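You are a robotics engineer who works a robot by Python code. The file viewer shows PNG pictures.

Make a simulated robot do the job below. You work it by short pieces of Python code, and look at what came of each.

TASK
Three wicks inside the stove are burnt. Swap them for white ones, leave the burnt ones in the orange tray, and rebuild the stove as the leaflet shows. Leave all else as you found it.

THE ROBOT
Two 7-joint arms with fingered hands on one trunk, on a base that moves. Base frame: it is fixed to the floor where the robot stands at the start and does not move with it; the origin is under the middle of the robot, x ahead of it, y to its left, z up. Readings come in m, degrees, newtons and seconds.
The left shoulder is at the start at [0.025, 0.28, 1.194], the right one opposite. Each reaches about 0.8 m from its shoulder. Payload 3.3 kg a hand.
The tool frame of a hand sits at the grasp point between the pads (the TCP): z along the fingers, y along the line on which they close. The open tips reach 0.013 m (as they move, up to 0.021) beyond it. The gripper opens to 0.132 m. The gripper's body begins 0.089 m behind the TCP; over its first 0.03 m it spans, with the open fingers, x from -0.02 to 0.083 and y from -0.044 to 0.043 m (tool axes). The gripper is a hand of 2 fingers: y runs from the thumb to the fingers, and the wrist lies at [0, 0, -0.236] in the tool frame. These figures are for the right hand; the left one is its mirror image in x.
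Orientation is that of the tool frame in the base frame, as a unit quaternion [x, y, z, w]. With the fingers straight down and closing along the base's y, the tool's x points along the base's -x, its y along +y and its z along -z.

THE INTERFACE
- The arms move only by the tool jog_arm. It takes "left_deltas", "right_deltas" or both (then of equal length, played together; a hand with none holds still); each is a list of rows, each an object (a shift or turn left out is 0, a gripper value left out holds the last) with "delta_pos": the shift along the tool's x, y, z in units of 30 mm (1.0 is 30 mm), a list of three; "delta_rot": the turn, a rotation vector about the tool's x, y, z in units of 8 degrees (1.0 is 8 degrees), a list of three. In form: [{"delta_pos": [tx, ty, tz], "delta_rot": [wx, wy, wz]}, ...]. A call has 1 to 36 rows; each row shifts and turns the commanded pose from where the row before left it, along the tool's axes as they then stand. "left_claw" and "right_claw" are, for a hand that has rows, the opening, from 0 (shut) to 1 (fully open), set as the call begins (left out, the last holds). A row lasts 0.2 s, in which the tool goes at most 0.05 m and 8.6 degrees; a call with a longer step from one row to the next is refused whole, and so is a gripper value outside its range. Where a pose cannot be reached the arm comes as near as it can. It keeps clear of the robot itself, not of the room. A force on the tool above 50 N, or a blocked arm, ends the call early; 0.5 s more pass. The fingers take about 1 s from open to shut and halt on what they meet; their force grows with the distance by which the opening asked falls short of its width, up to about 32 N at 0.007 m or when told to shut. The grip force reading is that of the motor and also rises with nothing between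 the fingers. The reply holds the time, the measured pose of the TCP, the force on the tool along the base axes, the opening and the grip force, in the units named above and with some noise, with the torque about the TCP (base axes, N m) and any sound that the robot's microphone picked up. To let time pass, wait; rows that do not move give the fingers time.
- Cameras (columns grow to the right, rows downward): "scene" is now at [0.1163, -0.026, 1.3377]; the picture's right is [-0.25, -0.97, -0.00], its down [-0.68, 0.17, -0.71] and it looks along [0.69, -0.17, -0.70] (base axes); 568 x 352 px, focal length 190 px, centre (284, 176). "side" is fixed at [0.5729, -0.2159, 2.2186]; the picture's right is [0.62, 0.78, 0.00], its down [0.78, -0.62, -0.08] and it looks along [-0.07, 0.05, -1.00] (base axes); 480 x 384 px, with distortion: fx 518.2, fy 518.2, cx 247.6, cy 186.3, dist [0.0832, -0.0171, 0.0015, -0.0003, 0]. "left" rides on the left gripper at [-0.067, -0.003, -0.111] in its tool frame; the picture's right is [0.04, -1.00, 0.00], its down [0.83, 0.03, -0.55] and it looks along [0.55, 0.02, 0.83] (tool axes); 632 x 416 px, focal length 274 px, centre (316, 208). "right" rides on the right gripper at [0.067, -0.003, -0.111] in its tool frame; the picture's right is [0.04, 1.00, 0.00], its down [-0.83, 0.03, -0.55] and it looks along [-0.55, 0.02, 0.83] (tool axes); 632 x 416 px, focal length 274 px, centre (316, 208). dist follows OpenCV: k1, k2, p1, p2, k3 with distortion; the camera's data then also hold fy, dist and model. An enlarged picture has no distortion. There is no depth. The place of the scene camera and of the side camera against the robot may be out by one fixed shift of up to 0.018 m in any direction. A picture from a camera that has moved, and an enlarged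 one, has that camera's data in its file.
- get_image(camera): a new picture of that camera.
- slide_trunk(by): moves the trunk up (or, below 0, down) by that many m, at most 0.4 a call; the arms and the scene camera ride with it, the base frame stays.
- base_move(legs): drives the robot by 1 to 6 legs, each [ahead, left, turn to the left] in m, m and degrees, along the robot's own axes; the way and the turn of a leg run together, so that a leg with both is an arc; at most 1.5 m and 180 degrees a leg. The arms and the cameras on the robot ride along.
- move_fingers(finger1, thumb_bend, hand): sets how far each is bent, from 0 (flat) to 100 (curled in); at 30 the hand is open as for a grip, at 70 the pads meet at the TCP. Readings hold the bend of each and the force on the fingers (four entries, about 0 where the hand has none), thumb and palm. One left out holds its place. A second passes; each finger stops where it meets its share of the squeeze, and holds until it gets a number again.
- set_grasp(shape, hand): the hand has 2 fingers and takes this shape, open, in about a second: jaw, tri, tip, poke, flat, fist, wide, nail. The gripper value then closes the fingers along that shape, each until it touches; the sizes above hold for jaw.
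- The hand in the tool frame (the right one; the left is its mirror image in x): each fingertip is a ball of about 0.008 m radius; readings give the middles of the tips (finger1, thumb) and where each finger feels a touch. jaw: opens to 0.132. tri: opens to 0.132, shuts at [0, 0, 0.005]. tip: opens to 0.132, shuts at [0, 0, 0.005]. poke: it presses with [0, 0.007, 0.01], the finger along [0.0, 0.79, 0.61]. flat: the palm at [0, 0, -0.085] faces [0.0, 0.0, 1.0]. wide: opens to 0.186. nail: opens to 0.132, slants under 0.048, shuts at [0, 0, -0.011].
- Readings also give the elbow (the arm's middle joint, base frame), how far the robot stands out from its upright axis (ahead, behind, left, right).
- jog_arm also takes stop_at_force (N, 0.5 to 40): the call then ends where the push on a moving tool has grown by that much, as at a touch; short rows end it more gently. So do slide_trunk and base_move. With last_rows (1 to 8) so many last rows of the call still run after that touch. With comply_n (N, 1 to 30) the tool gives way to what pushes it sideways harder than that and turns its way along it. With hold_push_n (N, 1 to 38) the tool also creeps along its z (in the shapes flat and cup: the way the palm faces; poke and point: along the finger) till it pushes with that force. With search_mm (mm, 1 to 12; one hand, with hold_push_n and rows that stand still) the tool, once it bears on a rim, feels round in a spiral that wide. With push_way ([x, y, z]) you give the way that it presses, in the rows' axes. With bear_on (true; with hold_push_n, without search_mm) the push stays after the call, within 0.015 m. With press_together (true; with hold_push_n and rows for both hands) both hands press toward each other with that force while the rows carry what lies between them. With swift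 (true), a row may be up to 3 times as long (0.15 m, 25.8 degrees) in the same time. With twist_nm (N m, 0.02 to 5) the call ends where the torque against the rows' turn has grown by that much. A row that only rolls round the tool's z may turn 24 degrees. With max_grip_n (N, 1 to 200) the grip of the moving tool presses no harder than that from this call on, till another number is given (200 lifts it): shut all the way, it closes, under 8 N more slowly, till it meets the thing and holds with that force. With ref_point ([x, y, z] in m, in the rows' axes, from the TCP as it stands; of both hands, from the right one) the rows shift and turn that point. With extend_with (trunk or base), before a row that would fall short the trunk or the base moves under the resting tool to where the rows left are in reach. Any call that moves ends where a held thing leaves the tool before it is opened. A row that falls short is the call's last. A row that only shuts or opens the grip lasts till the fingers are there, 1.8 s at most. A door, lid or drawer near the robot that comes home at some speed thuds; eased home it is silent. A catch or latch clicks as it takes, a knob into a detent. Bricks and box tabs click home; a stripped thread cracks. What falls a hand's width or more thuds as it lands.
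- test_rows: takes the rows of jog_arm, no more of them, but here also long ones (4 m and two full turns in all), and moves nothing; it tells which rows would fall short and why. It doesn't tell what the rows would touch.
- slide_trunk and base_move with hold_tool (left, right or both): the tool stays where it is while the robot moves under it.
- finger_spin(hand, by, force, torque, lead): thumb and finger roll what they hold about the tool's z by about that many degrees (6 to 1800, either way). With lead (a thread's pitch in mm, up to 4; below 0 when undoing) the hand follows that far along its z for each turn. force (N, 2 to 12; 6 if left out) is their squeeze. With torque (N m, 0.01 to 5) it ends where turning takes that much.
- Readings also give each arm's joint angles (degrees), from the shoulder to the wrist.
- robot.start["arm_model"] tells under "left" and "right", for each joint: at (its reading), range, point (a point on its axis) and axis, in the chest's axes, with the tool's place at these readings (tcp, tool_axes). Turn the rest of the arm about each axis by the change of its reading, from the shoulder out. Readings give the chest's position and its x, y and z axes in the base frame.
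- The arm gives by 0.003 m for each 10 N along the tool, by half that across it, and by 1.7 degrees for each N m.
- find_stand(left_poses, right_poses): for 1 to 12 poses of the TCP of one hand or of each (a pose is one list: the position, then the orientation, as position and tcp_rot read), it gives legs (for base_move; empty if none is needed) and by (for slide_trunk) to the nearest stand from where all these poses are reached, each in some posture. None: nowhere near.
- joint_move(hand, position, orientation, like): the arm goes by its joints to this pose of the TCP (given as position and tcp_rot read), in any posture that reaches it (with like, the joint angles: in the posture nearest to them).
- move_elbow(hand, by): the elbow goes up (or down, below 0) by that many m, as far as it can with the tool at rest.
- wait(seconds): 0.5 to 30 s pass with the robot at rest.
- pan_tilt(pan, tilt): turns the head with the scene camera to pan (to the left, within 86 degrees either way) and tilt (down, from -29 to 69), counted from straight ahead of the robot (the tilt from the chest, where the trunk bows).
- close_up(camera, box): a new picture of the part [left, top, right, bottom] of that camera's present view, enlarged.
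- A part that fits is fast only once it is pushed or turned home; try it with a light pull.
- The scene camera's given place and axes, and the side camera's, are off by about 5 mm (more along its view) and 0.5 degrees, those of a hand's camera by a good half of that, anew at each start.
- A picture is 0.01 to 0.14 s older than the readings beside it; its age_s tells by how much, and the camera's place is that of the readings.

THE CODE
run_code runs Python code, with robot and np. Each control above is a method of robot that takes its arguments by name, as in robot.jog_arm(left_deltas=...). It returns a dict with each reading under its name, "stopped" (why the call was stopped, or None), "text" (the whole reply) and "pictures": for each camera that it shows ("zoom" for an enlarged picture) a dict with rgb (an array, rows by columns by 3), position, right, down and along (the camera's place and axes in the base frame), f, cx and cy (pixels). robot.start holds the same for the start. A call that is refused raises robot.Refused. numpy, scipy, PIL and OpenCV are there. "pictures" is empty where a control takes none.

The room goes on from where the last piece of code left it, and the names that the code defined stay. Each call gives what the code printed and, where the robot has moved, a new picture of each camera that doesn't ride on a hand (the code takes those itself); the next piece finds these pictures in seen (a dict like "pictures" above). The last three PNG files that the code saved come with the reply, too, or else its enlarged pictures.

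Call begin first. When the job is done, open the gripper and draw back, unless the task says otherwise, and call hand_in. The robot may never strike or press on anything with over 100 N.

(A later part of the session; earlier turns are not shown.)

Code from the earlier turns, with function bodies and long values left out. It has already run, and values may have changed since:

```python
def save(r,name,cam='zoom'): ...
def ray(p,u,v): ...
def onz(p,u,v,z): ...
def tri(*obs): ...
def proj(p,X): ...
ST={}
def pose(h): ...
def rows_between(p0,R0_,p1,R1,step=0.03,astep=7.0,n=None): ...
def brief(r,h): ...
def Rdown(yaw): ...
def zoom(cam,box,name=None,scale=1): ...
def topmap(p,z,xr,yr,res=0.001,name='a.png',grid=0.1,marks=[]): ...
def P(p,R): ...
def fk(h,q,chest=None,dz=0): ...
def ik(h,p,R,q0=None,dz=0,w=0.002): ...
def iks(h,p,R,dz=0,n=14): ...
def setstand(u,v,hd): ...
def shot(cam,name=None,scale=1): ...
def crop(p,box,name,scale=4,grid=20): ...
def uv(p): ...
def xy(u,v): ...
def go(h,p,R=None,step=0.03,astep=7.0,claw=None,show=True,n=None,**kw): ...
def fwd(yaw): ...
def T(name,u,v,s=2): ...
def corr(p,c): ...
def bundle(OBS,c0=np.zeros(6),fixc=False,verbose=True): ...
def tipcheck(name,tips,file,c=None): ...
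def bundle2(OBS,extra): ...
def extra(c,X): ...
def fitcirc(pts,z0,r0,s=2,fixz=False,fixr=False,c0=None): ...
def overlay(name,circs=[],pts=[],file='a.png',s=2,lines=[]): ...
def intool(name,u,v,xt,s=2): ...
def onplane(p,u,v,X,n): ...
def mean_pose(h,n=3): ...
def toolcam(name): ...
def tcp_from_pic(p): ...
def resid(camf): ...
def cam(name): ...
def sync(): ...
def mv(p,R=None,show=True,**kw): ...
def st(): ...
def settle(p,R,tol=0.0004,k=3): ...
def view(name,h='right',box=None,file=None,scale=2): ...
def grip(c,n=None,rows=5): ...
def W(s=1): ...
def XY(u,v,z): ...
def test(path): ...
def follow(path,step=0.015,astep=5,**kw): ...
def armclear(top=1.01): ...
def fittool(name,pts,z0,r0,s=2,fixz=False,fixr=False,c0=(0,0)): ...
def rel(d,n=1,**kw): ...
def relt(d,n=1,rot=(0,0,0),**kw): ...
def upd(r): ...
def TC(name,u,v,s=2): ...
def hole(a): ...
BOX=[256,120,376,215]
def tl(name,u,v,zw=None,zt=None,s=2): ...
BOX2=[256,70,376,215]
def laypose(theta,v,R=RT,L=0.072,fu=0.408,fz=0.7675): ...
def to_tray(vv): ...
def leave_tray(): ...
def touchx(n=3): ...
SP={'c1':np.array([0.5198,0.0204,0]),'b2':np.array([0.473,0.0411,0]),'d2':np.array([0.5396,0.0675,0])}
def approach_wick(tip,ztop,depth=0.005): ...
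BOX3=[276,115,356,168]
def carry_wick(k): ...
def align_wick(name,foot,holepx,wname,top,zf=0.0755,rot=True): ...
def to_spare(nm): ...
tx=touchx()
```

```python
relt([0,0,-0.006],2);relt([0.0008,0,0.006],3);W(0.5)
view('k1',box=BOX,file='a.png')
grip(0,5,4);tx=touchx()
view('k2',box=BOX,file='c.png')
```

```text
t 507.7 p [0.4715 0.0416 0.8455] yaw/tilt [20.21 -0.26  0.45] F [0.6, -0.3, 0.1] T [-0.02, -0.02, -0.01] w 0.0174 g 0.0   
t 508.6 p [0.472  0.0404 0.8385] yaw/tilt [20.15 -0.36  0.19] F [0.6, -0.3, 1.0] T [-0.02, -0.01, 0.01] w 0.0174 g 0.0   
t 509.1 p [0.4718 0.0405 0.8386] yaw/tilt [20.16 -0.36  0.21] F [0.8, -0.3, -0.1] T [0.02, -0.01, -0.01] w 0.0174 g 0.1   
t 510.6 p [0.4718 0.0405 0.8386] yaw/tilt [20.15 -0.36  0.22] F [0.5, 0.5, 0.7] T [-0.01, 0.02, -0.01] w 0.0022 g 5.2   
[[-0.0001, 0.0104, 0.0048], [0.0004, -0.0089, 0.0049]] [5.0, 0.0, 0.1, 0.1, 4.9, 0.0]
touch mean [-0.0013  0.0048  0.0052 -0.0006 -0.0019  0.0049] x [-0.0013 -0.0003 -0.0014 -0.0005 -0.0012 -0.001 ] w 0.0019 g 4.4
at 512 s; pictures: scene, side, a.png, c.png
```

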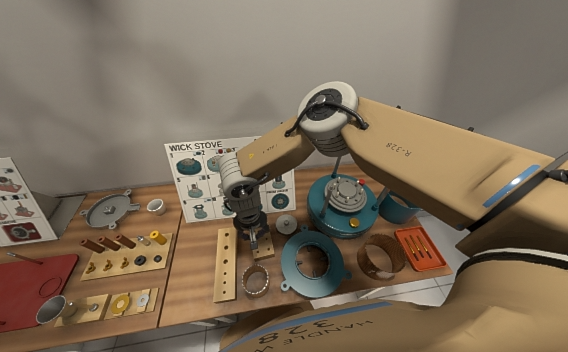

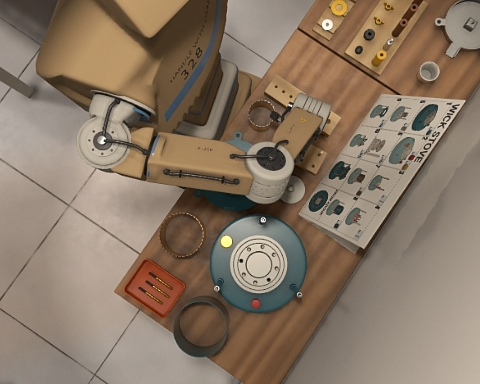

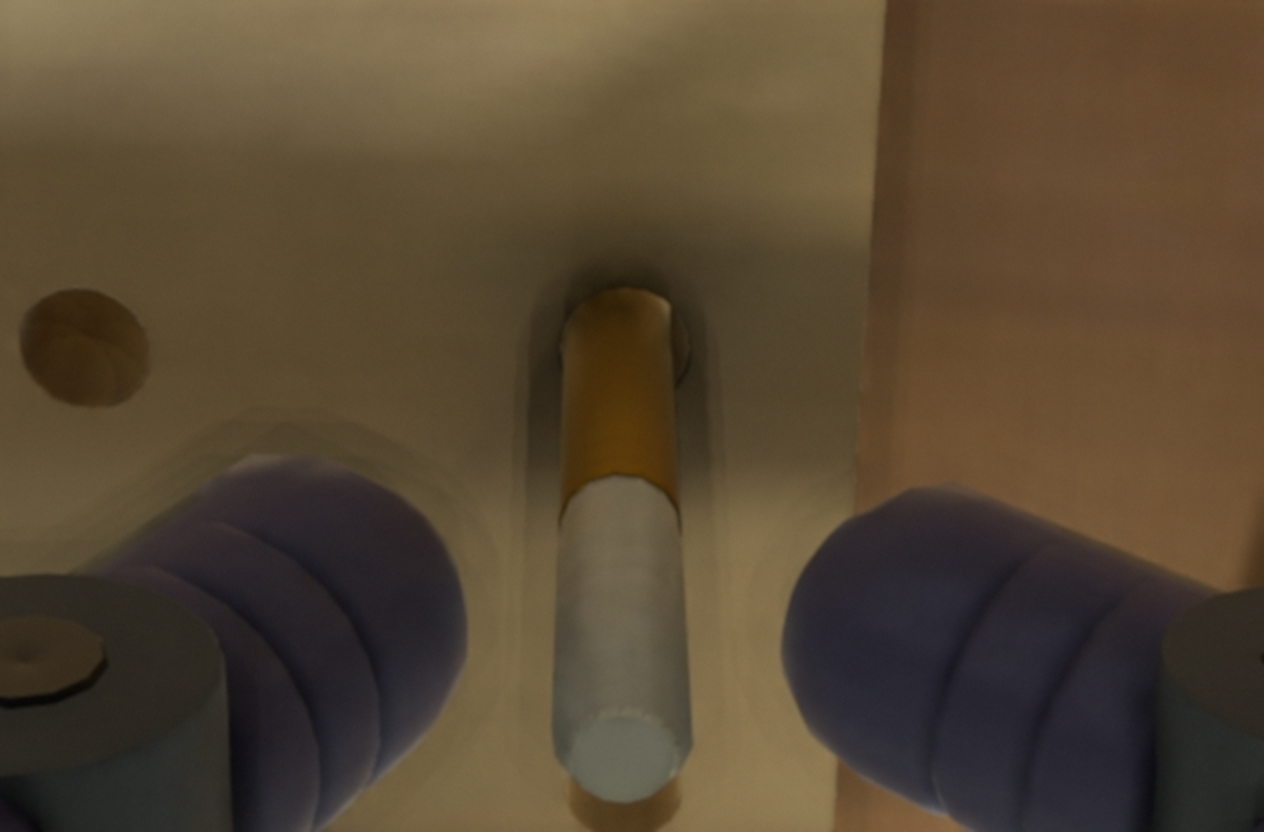

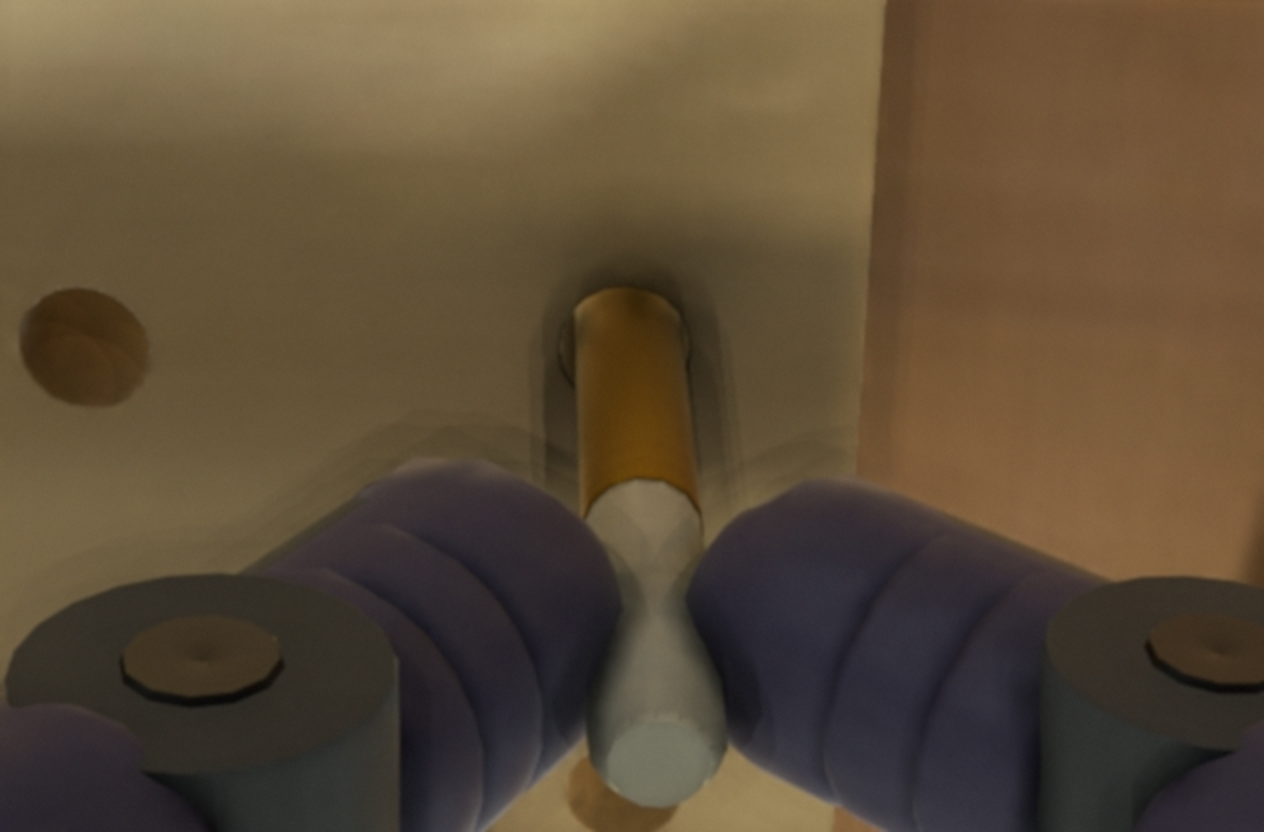

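```python
def recentre(tx,tries=5,tol=0.0005):
    for i in range(tries):
        if tx is not None and abs(tx)<tol: break
        grip(0.13,None,3)
        relt([0,0,-0.006],2);relt([0.6*tx,0,0.006],3);W(0.5)
        grip(0,5,4);tx=touchx()
    return tx
tx=recentre(tx);print(tx)
view('k2',box=BOX,file='c.png')
if tx is not None and abs(tx)<0.0005:
    ok=carry_wick(3);print(ok)
    view('i0',box=BOX3,file='a.png')
    view('i0w',box=BOX2,file='b.png')
```

```text
t 513.5 p [0.4718 0.0405 0.8386] yaw/tilt [20.16 -0.35  0.22] F [0.1, 0.9, -0.3] T [0.05, 0.0, 0.02] w 0.0164 g 0.0   
[[-0.0003, 0.0172, 0.0065], [-0.0002, -0.0166, 0.005]] [0.0, 0.1, 0.0, 0.1, 0.0, 0.1]
t 514.2 p [0.4716 0.0394 0.8453] yaw/tilt [20.21 -0.31  0.4 ] F [0.3, -0.2, 0.0] T [0.01, -0.03, -0.03] w 0.0164 g 0.0   
t 515.1 p [0.4731 0.0398 0.838 ] yaw/tilt [20.16 -0.31  0.21] F [0.1, -0.2, -0.8] T [-0.01, 0.0, 0.0] w 0.0164 g 0.1   
t 515.6 p [0.4729 0.0397 0.8382] yaw/tilt [20.17 -0.31  0.23] F [0.6, -0.1, 0.0] T [0.0, 0.03, -0.03] w 0.0164 g 0.1   
t 517.2 p [0.4729 0.0397 0.8381] yaw/tilt [20.17 -0.3   0.23] F [0.2, -1.1, -0.8] T [0.0, -0.01, 0.03] w 0.0027 g 5.0   
[[0.0001, 0.0095, 0.0048], [-0.0005, -0.0097, 0.0052]] [5.4, 0.0, 0.1, 0.1, 5.4, 0.1]
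touch mean [-0.0001  0.0038  0.0053  0.     -0.0028  0.0049] x [-0.0003 -0.0004 -0.0003  0.0005  0.0002  0.    ] w 0.0027 g 4.7
-5e-05
t 520.8 p [0.4717 0.0405 0.8788] yaw/tilt [20.23 -0.37  0.36] F [0.4, -0.5, -0.7] T [0.01, -0.03, -0.02] w 0.0027 g 4.9   
t 523.0 p [ 0.5146 -0.0031  1.09  ] yaw/tilt [19.84  0.29 -0.25] F [0.1, 0.0, -1.0] T [-0.04, 0.0, 0.02] w 0.0027 g 4.9   
t 526.4 p [ 0.7047 -0.2559  1.0985] yaw/tilt [83.64 -0.23 -0.03] F [-0.1, 0.3, 0.1] T [-0.02, -0.04, 0.02] w 0.0023 g 4.6   
t 527.8 p [ 0.7081 -0.2567  1.0012] yaw/tilt [83.62 -0.33 -0.04] F [1.0, 1.6, 0.1] T [0.01, 0.02, -0.01] w 0.0023 g 5.1   
t 529.2 p [ 0.7098 -0.2562  0.9681] yaw/tilt [83.72  0.33 -0.05] F [0.0, 0.0, 0.4] T [0.01, 0.02, 0.0] w 0.0023 g 5.1   
t 529.7 p [ 0.7099 -0.2562  0.9684] yaw/tilt [83.71  0.3  -0.1 ] F [-0.6, 0.3, -0.3] T [0.0, 0.01, -0.03] w 0.0023 g 5.2   
[[-0.0008, 0.0049, 0.0059], [-0.0001, -0.0027, 0.0046]]
True
at 530 s; pictures: scene, side, c.png, a.png, b.png
```

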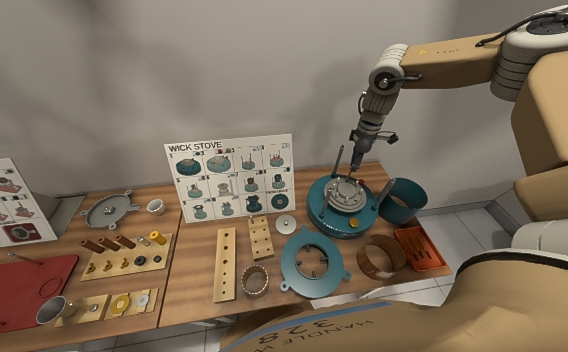

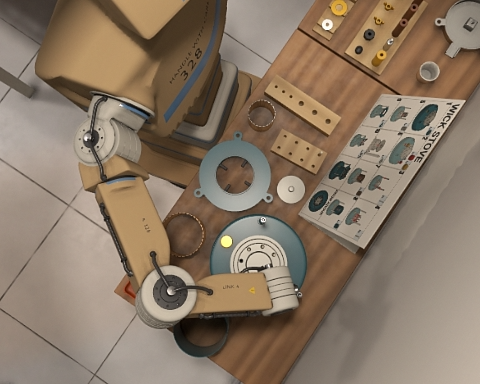

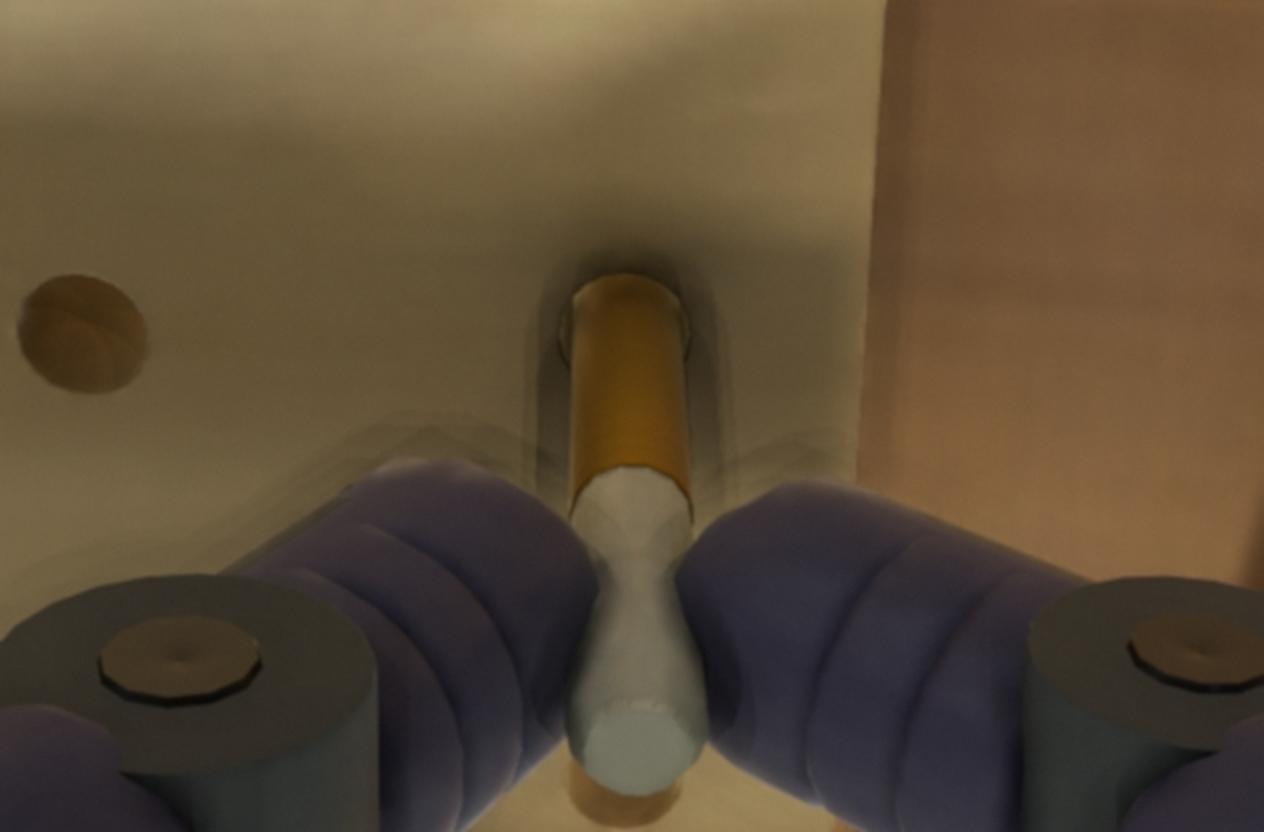

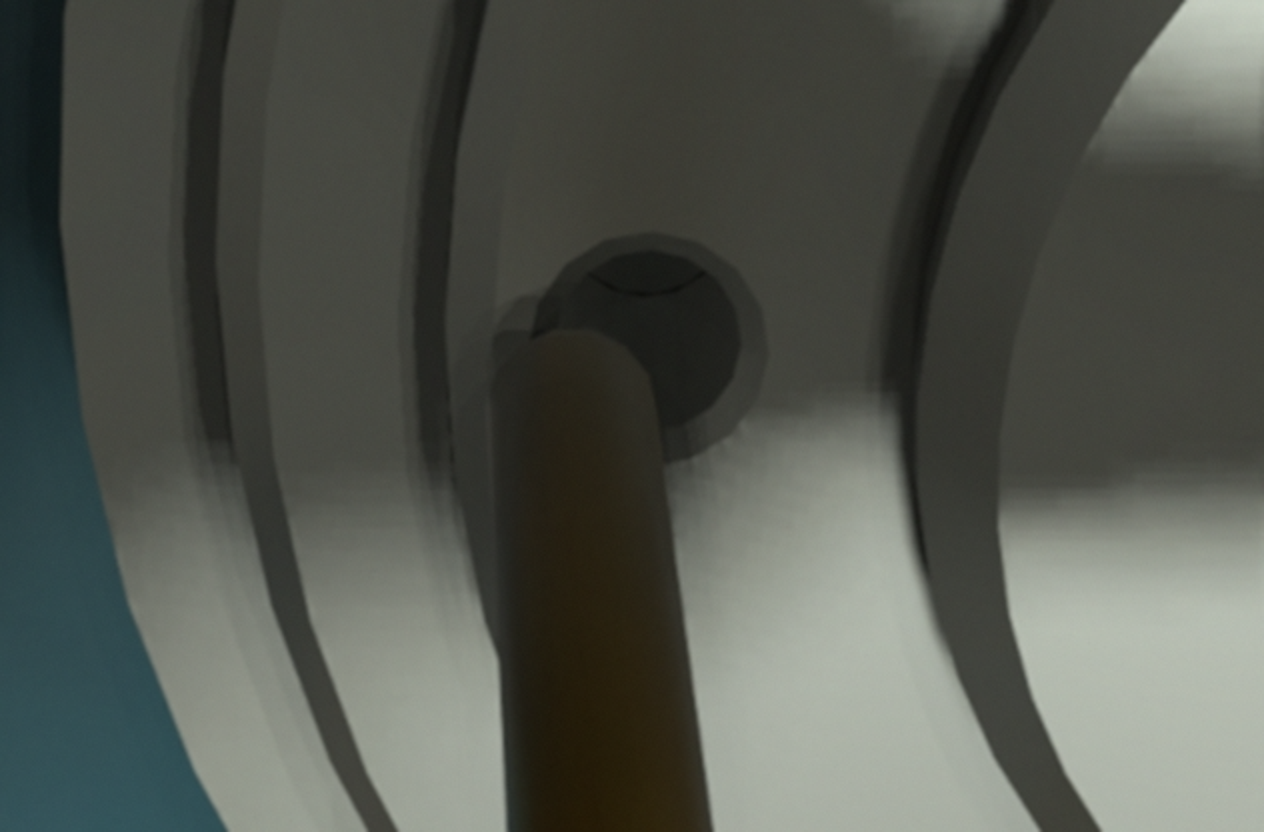

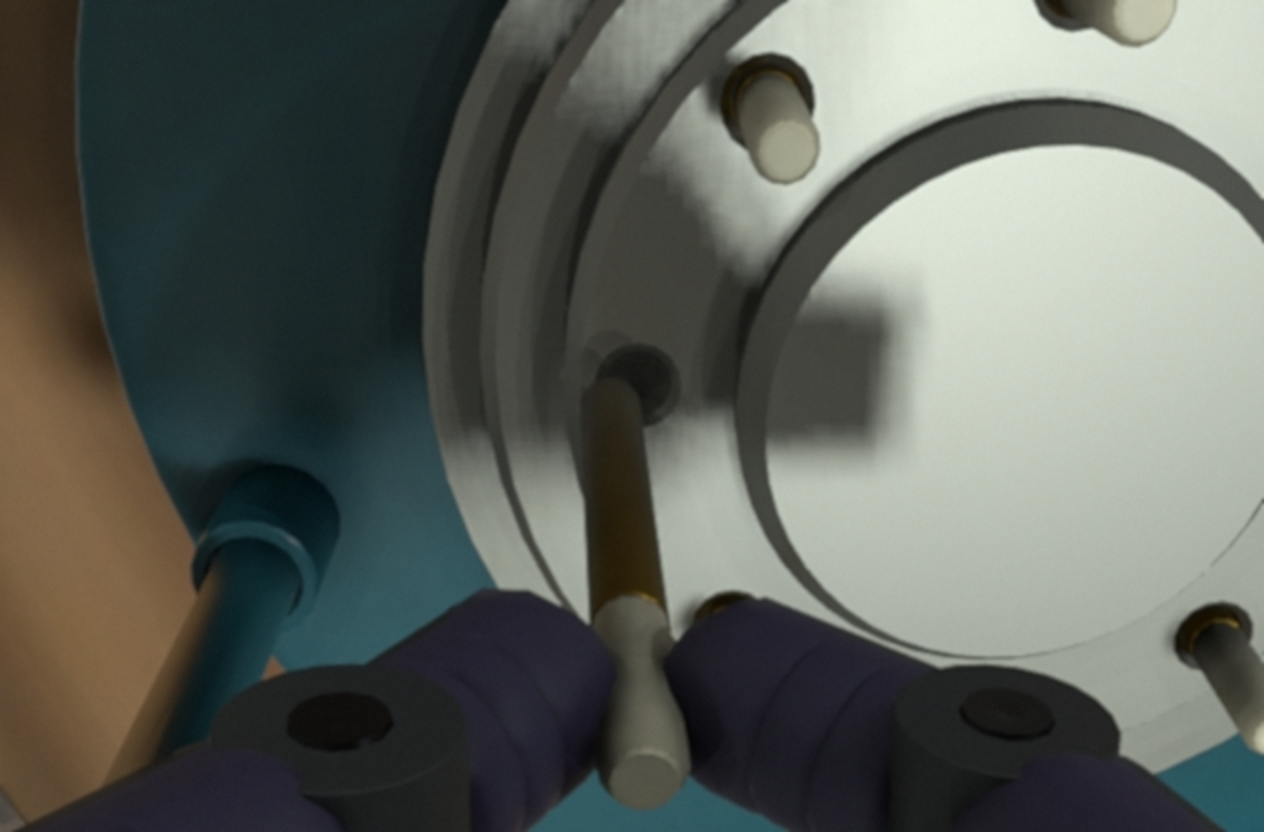

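```python
d,rv=align_wick('i0',(572,404),(650,348),'i0w',(645,778))
relt(d,2,rot=rv);W(0.5)
view('i1',box=BOX3,file='a.png');print(ST.get('right_touch'))
```

```text
foot [-0.0011 -0.0015  0.0755] hole [-0.0005  0.0019  0.0814] top [-0.0019  0.0018 -0.004 ]
tilt deg [-2.4999 -0.8315 -0.0115]
shift [0.0017 0.0001 0.    ] gap 0.005919212919668882
t 530.6 p [ 0.7086 -0.2578  0.9694] yaw/tilt [83.78 -0.52  2.66] F [0.5, -0.1, 0.0] T [0.0, -0.01, -0.01] w 0.0023 g 5.3   
t 531.1 p [ 0.7086 -0.2578  0.9693] yaw/tilt [83.76 -0.53  2.64] F [0.0, 0.4, -0.4] T [0.0, 0.06, 0.02] w 0.0023 g 5.1   
[[0.0007, 0.0042, 0.0058], [0.0005, -0.0027, 0.0044]]
at 531 s; pictures: scene, side, a.png
```

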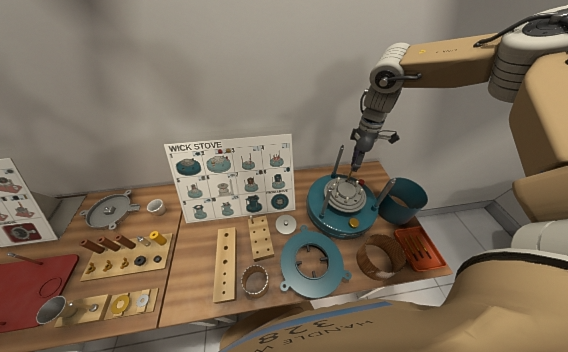

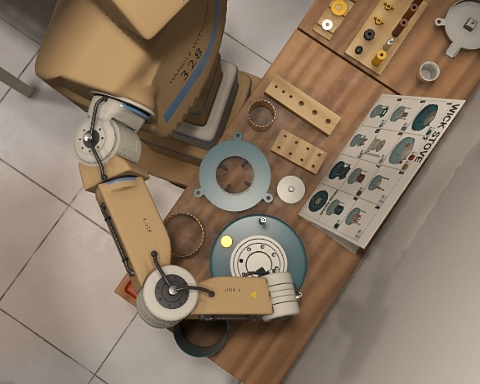

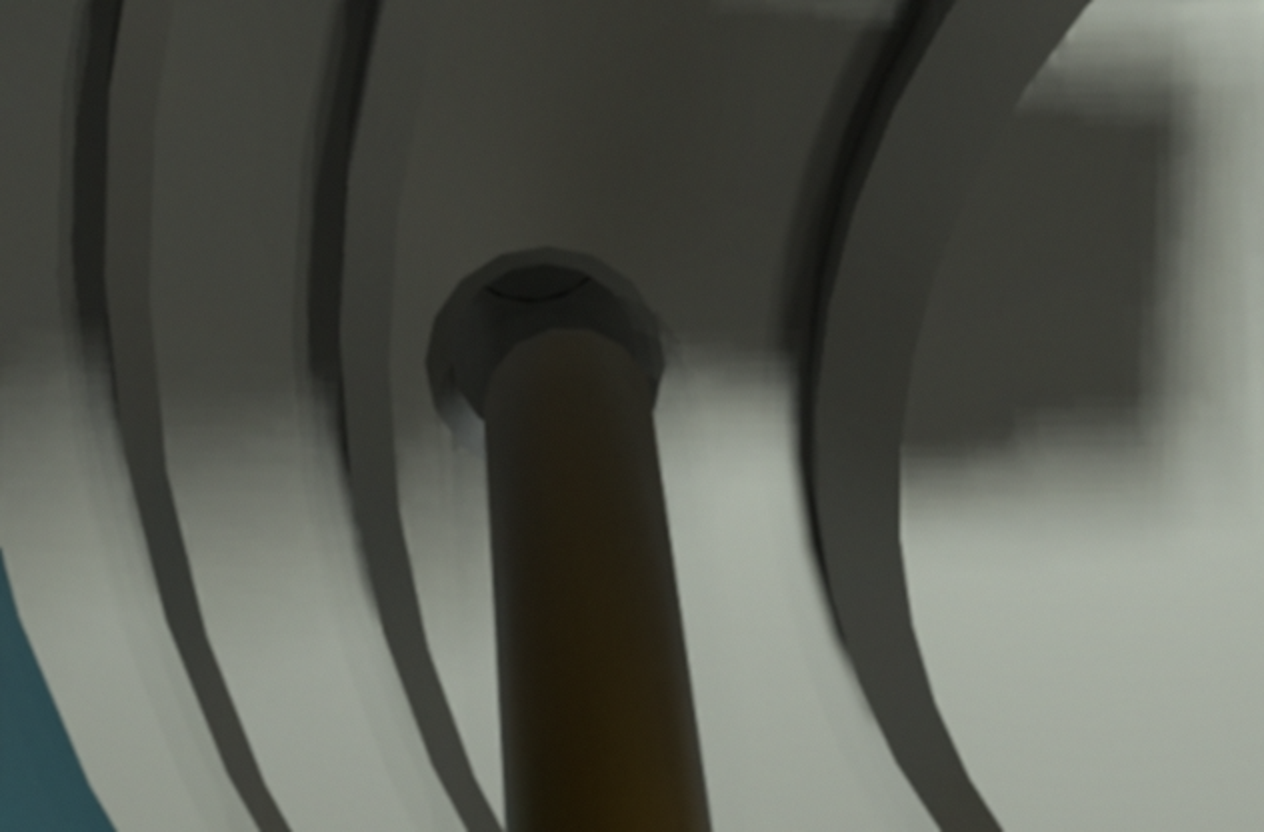

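```python
st()
view('i2',box=BOX3,file='i2.png')
```

```text
t 531.1 p [ 0.7086 -0.2578  0.9693] yaw/tilt [83.76 -0.53  2.64] F [0.0, 0.4, -0.4] T [0.0, 0.06, 0.02] w 0.0023 g 5.1
at 531 s; pictures: i2.png
```

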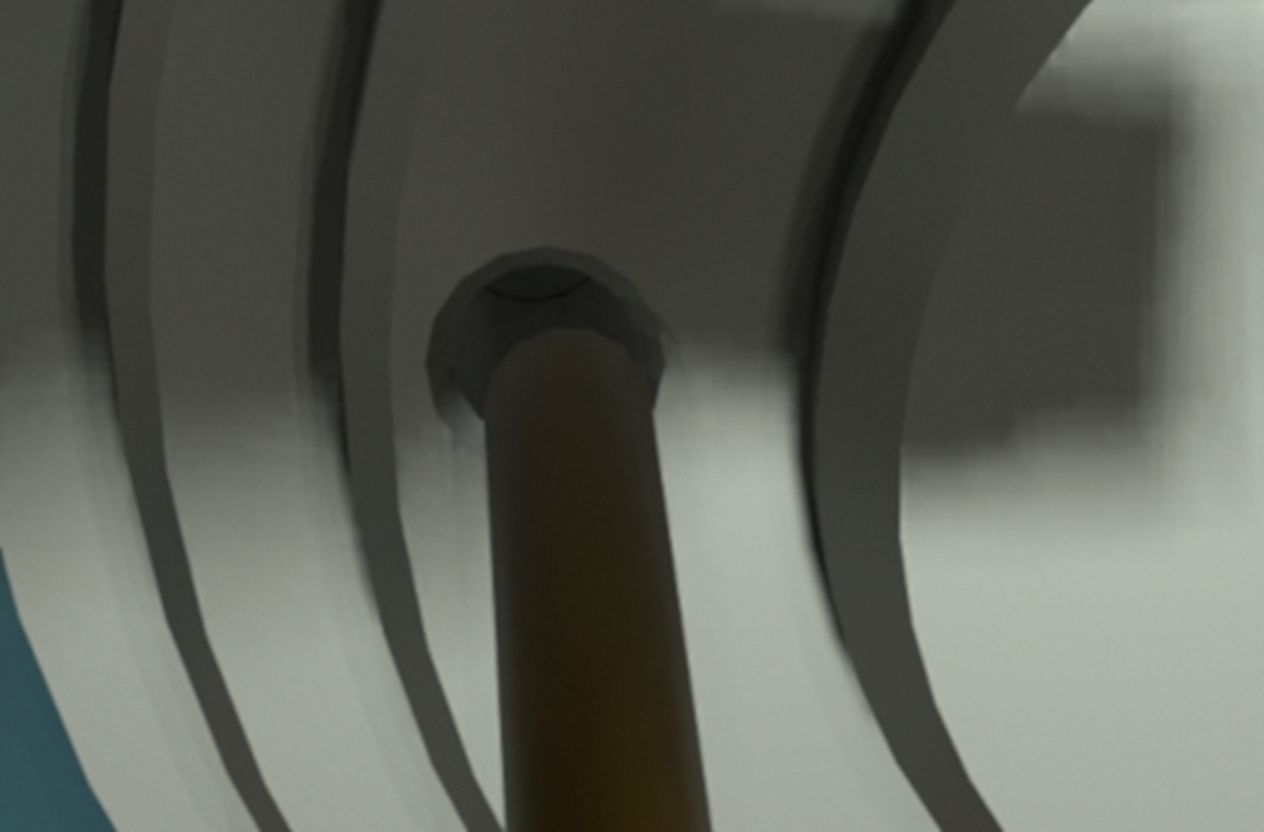

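```python
t,R=sync()
dy=R.apply([0,-0.0009,0]);dy[2]=0
r=rel(dy+[0,0,-0.003],2,stop_at_force=2)
view('i3',box=BOX3,file='a.png')
if not r['stopped']:
    r=rel([0,0,-0.009],6,stop_at_force=2)
view('i4',box=BOX3,file='b.png')
```

```text
t 531.8 p [ 0.7099 -0.2591  0.9657] yaw/tilt [83.72 -0.5   2.72] F [-0.5, 0.9, -0.1] T [0.03, 0.0, 0.01] w 0.0023 g 4.5   
t 533.5 p [ 0.7094 -0.2591  0.9568] yaw/tilt [83.67 -0.54  2.73] F [0.0, -0.5, 0.2] T [0.01, 0.0, -0.05] w 0.0023 g 4.7
at 533 s; pictures: scene, side, a.png, b.png
```

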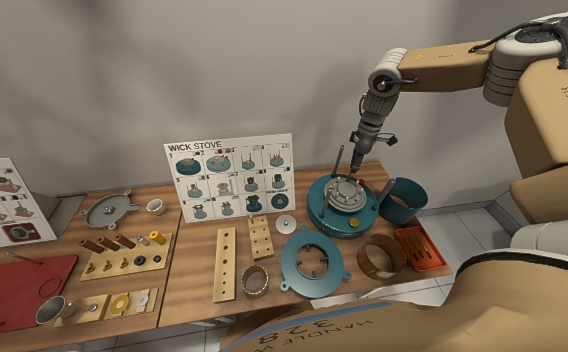

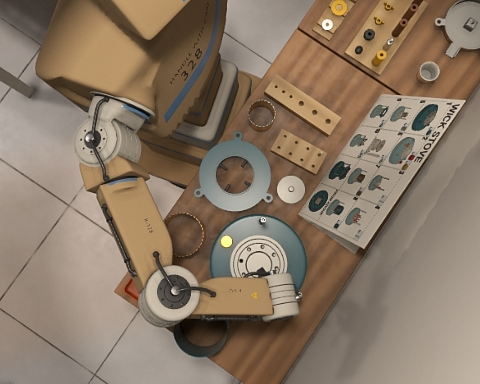

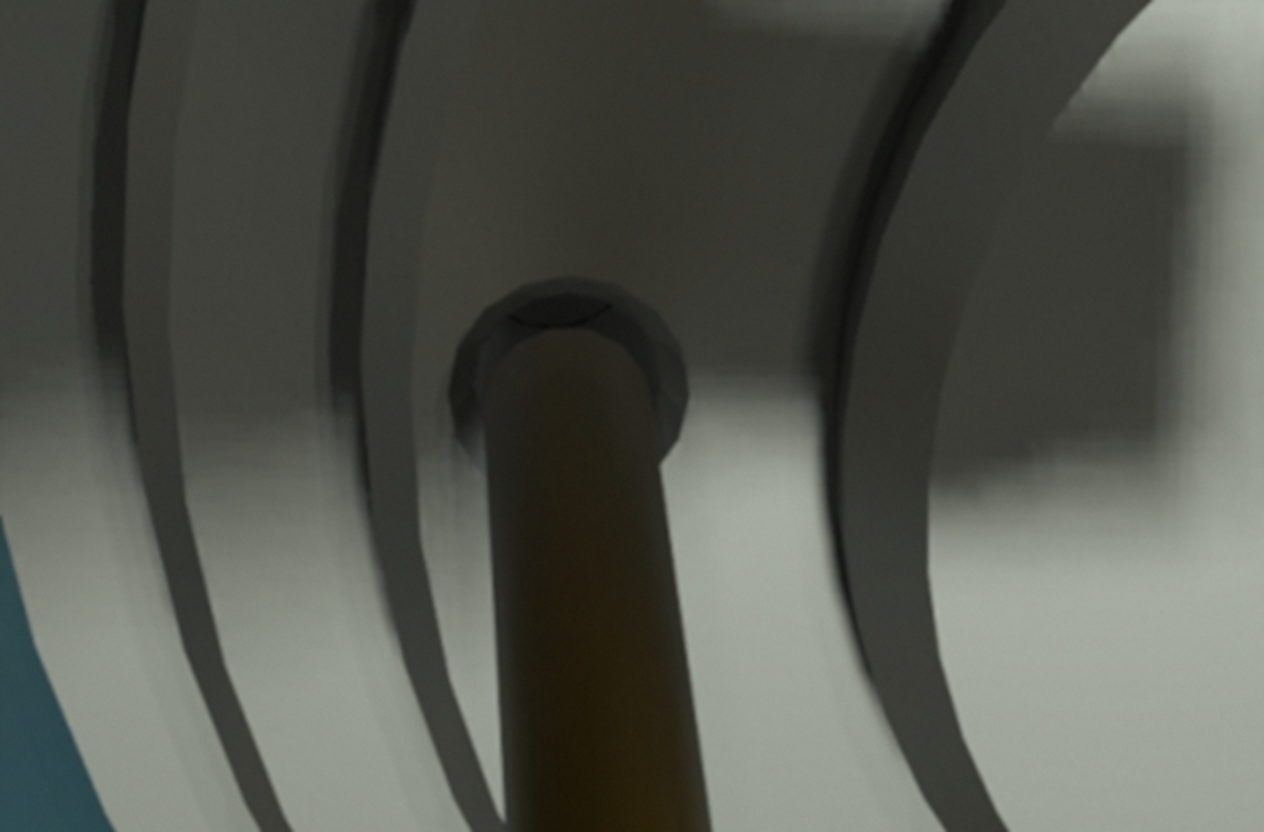

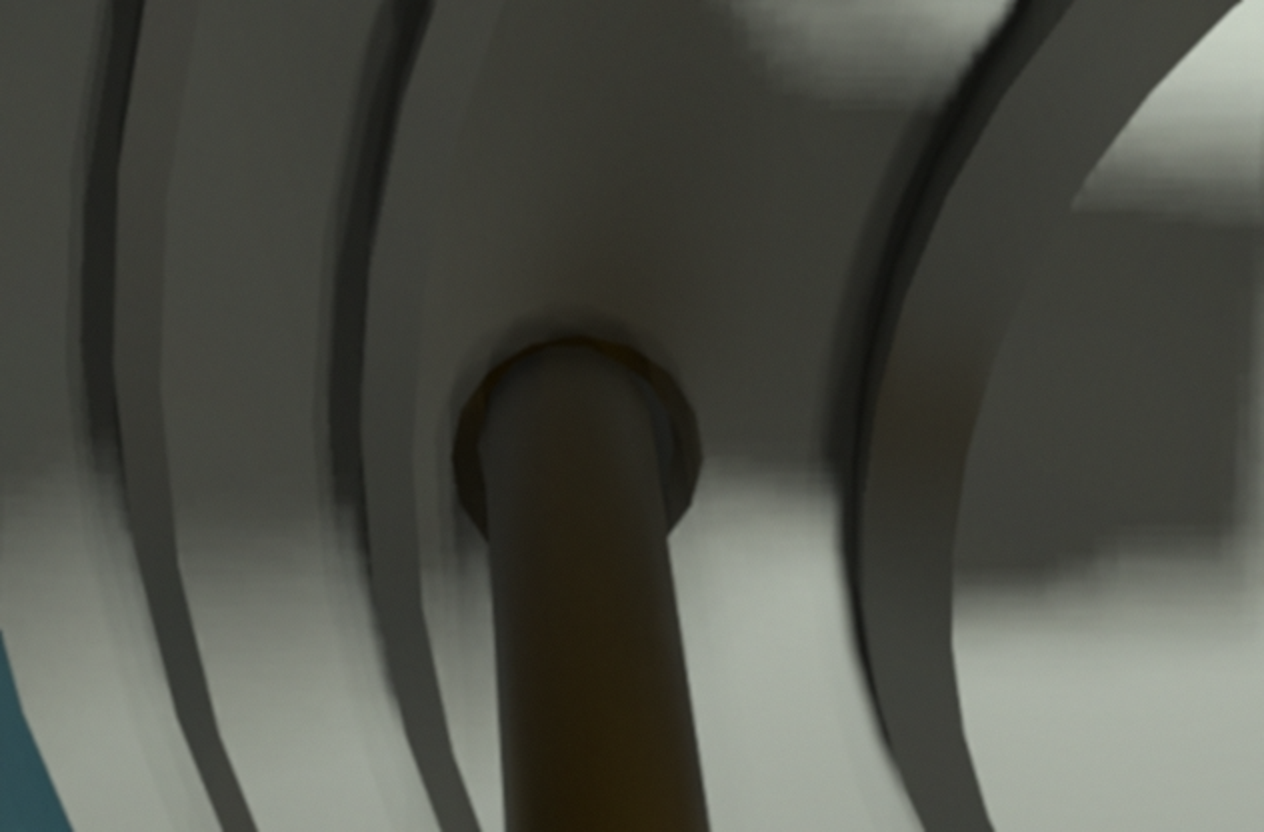

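```python
r=rel([0,0,-0.0445],15,stop_at_force=3)
view('i5',box=BOX2,file='a.png')
print(ST.get('right_touch'))
```

```text
t 536.9 p [ 0.7095 -0.2573  0.9107] yaw/tilt [83.79 -0.61  2.69] F [-0.7, 1.1, 0.6] T [0.04, 0.0, 0.0] w 0.0026 g 5.3   
[[-0.0002, 0.0041, 0.0043], [0.0006, -0.0029, 0.0057]]
at 537 s; pictures: scene, side, a.png
```

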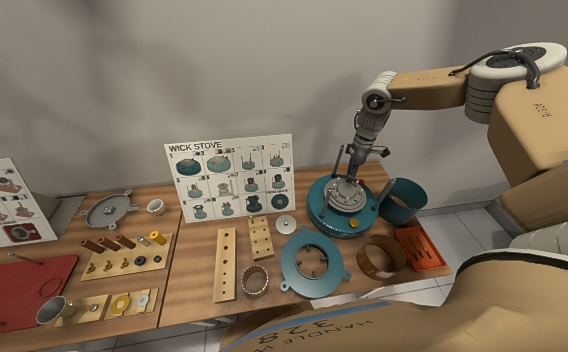

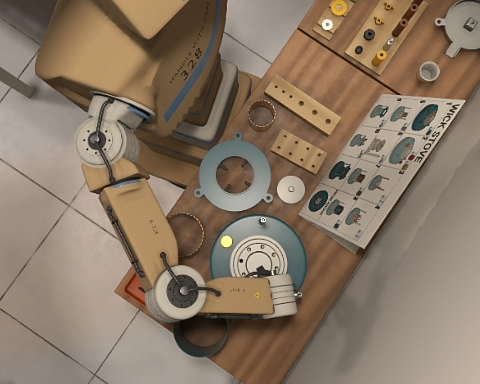

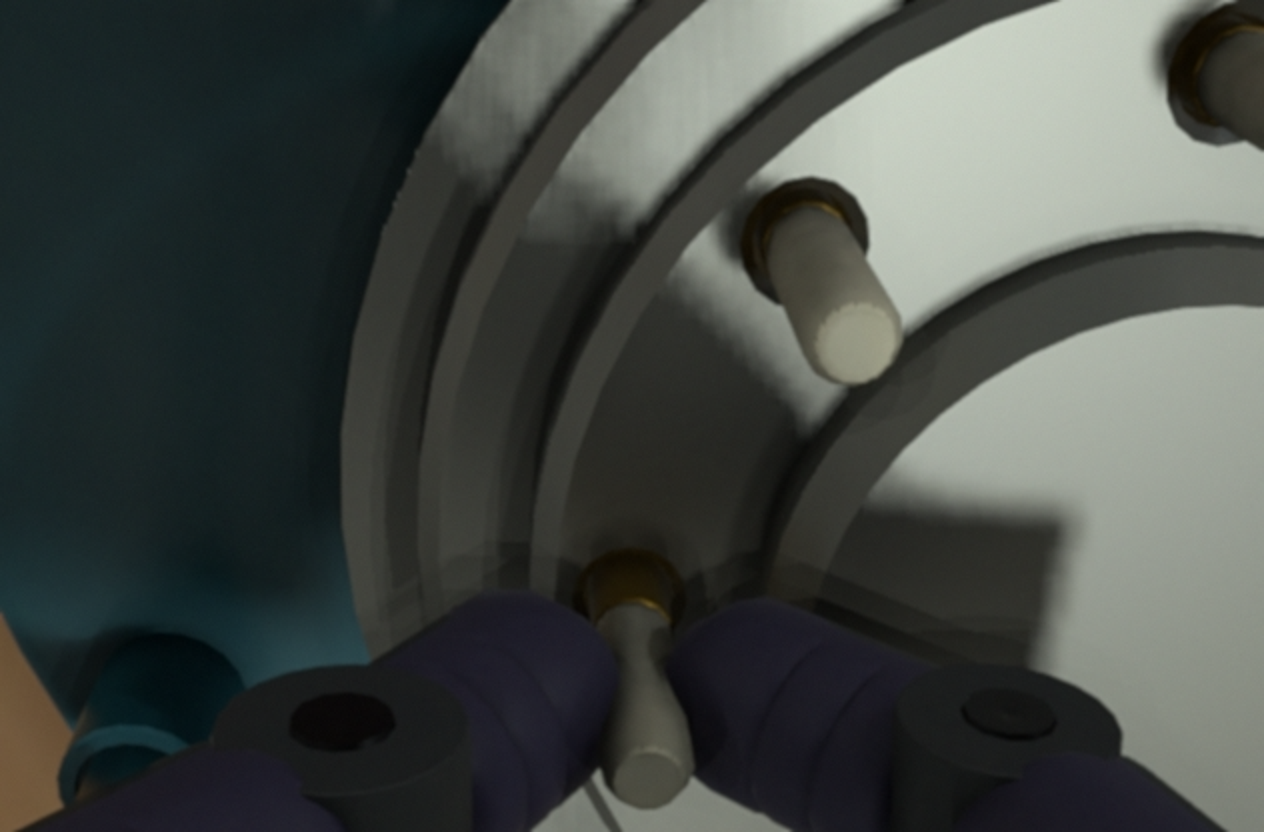

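```python
r=rel([0,0,-0.0025],2,stop_at_force=2)
grip(0.13,None,4)
view('i6',box=BOX2,file='a.png')
rel([0,0,0.025],4)
view('i7',box=[216,50,432,215],file='b.png')
```

```text
t 537.8 p [ 0.7104 -0.2574  0.9092] yaw/tilt [83.71 -0.56  2.57] F [0.0, 0.4, 0.5] T [-0.03, 0.03, 0.01] w 0.0026 g 5.0   
t 539.3 p [ 0.7108 -0.2577  0.909 ] yaw/tilt [83.69 -0.56  2.54] F [-0.3, -0.2, 0.1] T [-0.04, 0.0, 0.01] w 0.0164 g 0.0   
[[-0.0003, 0.0167, 0.0058], [-0.0008, -0.0172, 0.0051]] [0.0, 0.0, 0.0, 0.0, 0.0, 0.1]
t 540.5 p [ 0.7098 -0.258   0.934 ] yaw/tilt [83.6  -0.59  2.68] F [0.2, 0.4, 0.0] T [0.02, -0.03, 0.05] w 0.0164 g 0.1
at 541 s; pictures: scene, side, a.png, b.png
```

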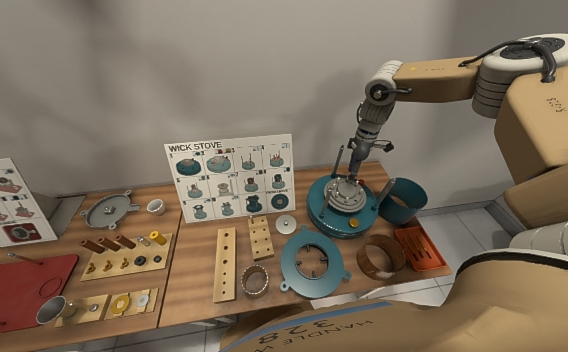

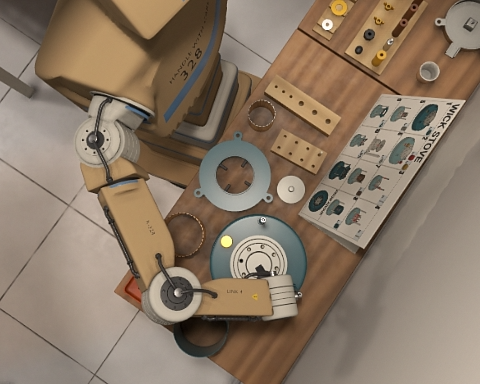

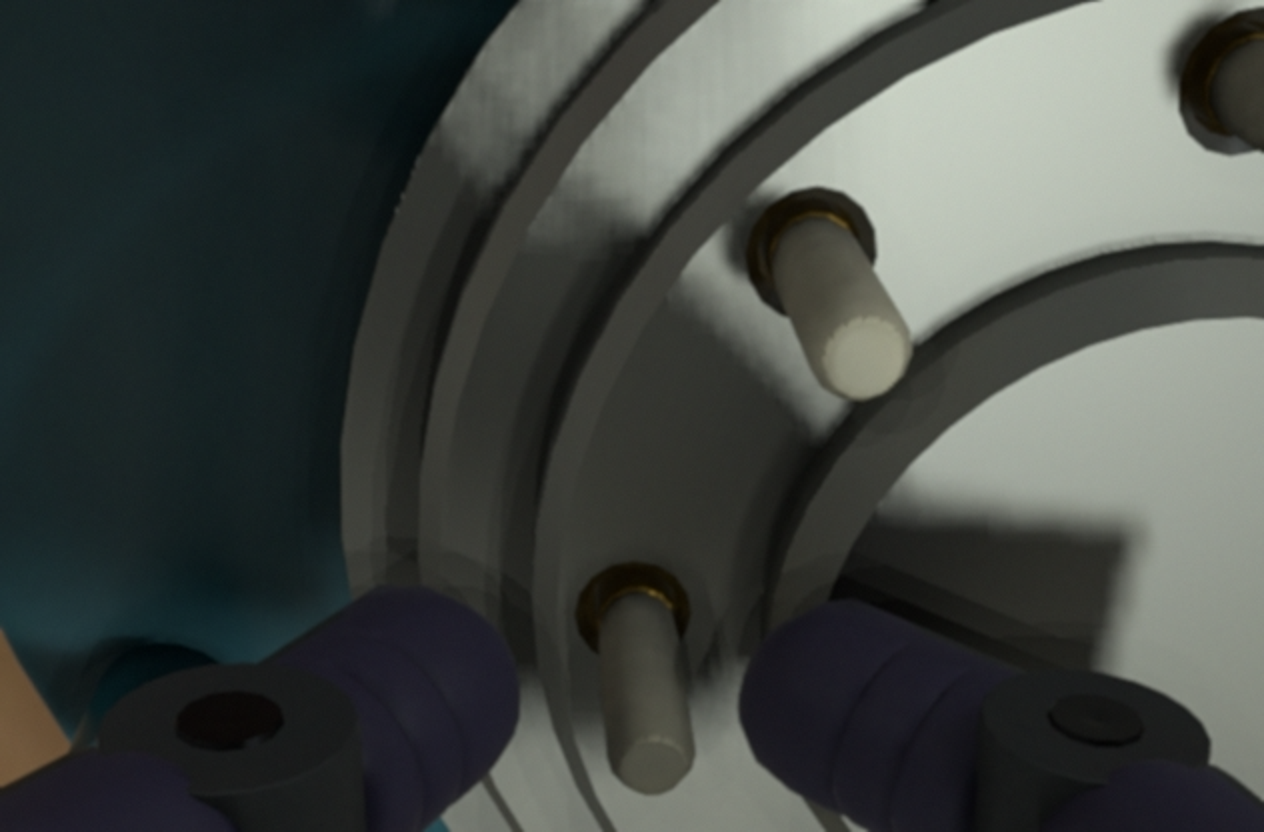

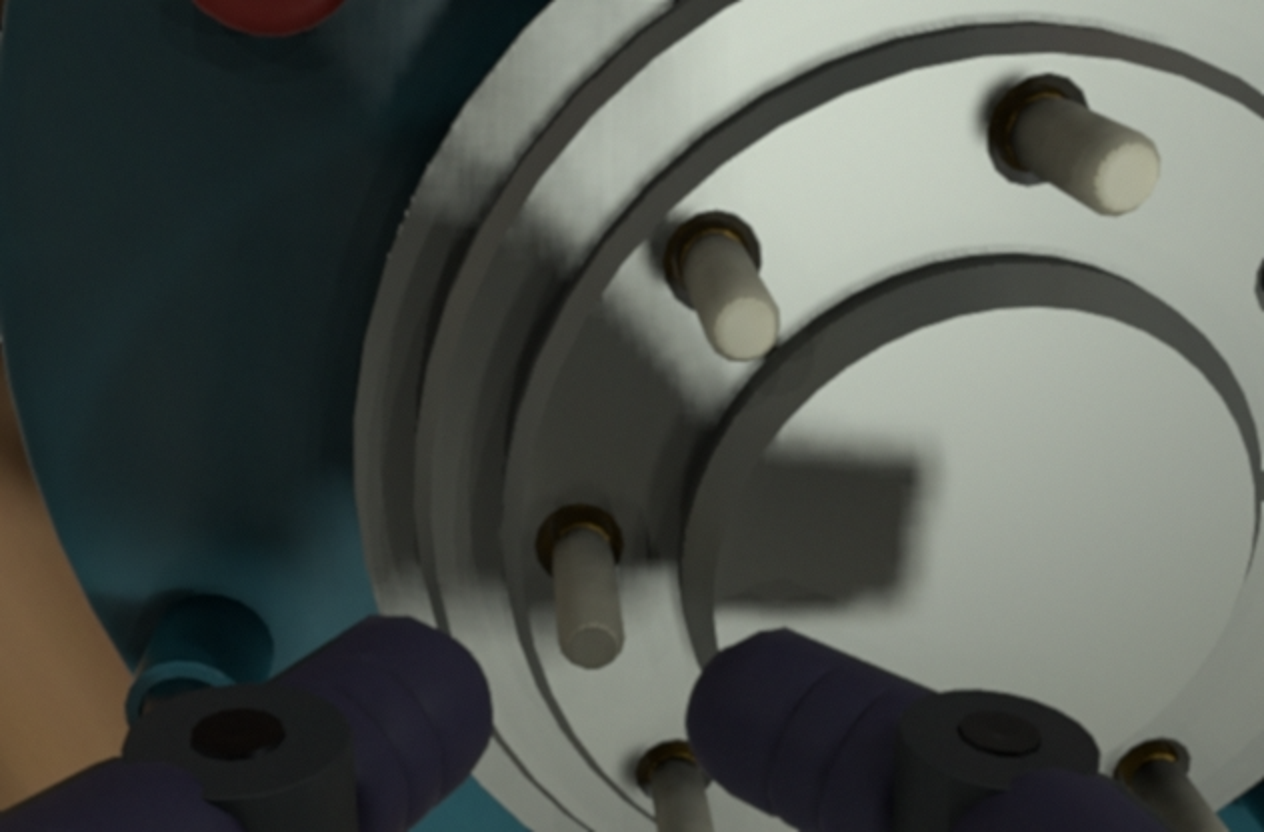

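```python
print(SP)
to_spare('d2')
view('k0w',file='b.png')
```

```text
{'c1': array([0.5198, 0.0204, 0.    ]), 'b2': array([0.473 , 0.0411, 0.    ]), 'd2': array([0.5396, 0.0675, 0.    ])}
t 542.1 p [ 0.7084 -0.2578  1.0514] yaw/tilt [83.63 -0.61  2.54] F [0.1, 0.0, 0.5] T [-0.03, 0.0, -0.02] w 0.0167 g 0.0   
t 544.8 p [ 0.5073 -0.0233  1.0476] yaw/tilt [19.78  0.38 -0.64] F [-0.8, -0.9, 0.0] T [0.01, 0.0, -0.04] w 0.0222 g 0.1   
t 547.0 p [0.5418 0.0672 0.9298] yaw/tilt [20.46 -0.18  0.18] F [-0.6, 0.2, -0.3] T [0.03, 0.0, -0.03] w 0.0222 g 0.0   
t 548.7 p [0.5405 0.0671 0.8676] yaw/tilt [19.96 -0.26  0.27] F [0.1, -0.9, 0.0] T [0.01, -0.01, -0.02] w 0.0222 g 0.0   
t 549.7 p [0.5405 0.0674 0.8677] yaw/tilt [19.95 -0.31  0.31] F [1.4, 0.0, 0.3] T [-0.03, -0.02, 0.04] w 0.0222 g 0.0   
[88.9, -7.2, -125.2, 58.9, -57.8, 15.5, 84.0]
at 550 s; pictures: scene, side, a.png, b.png
```

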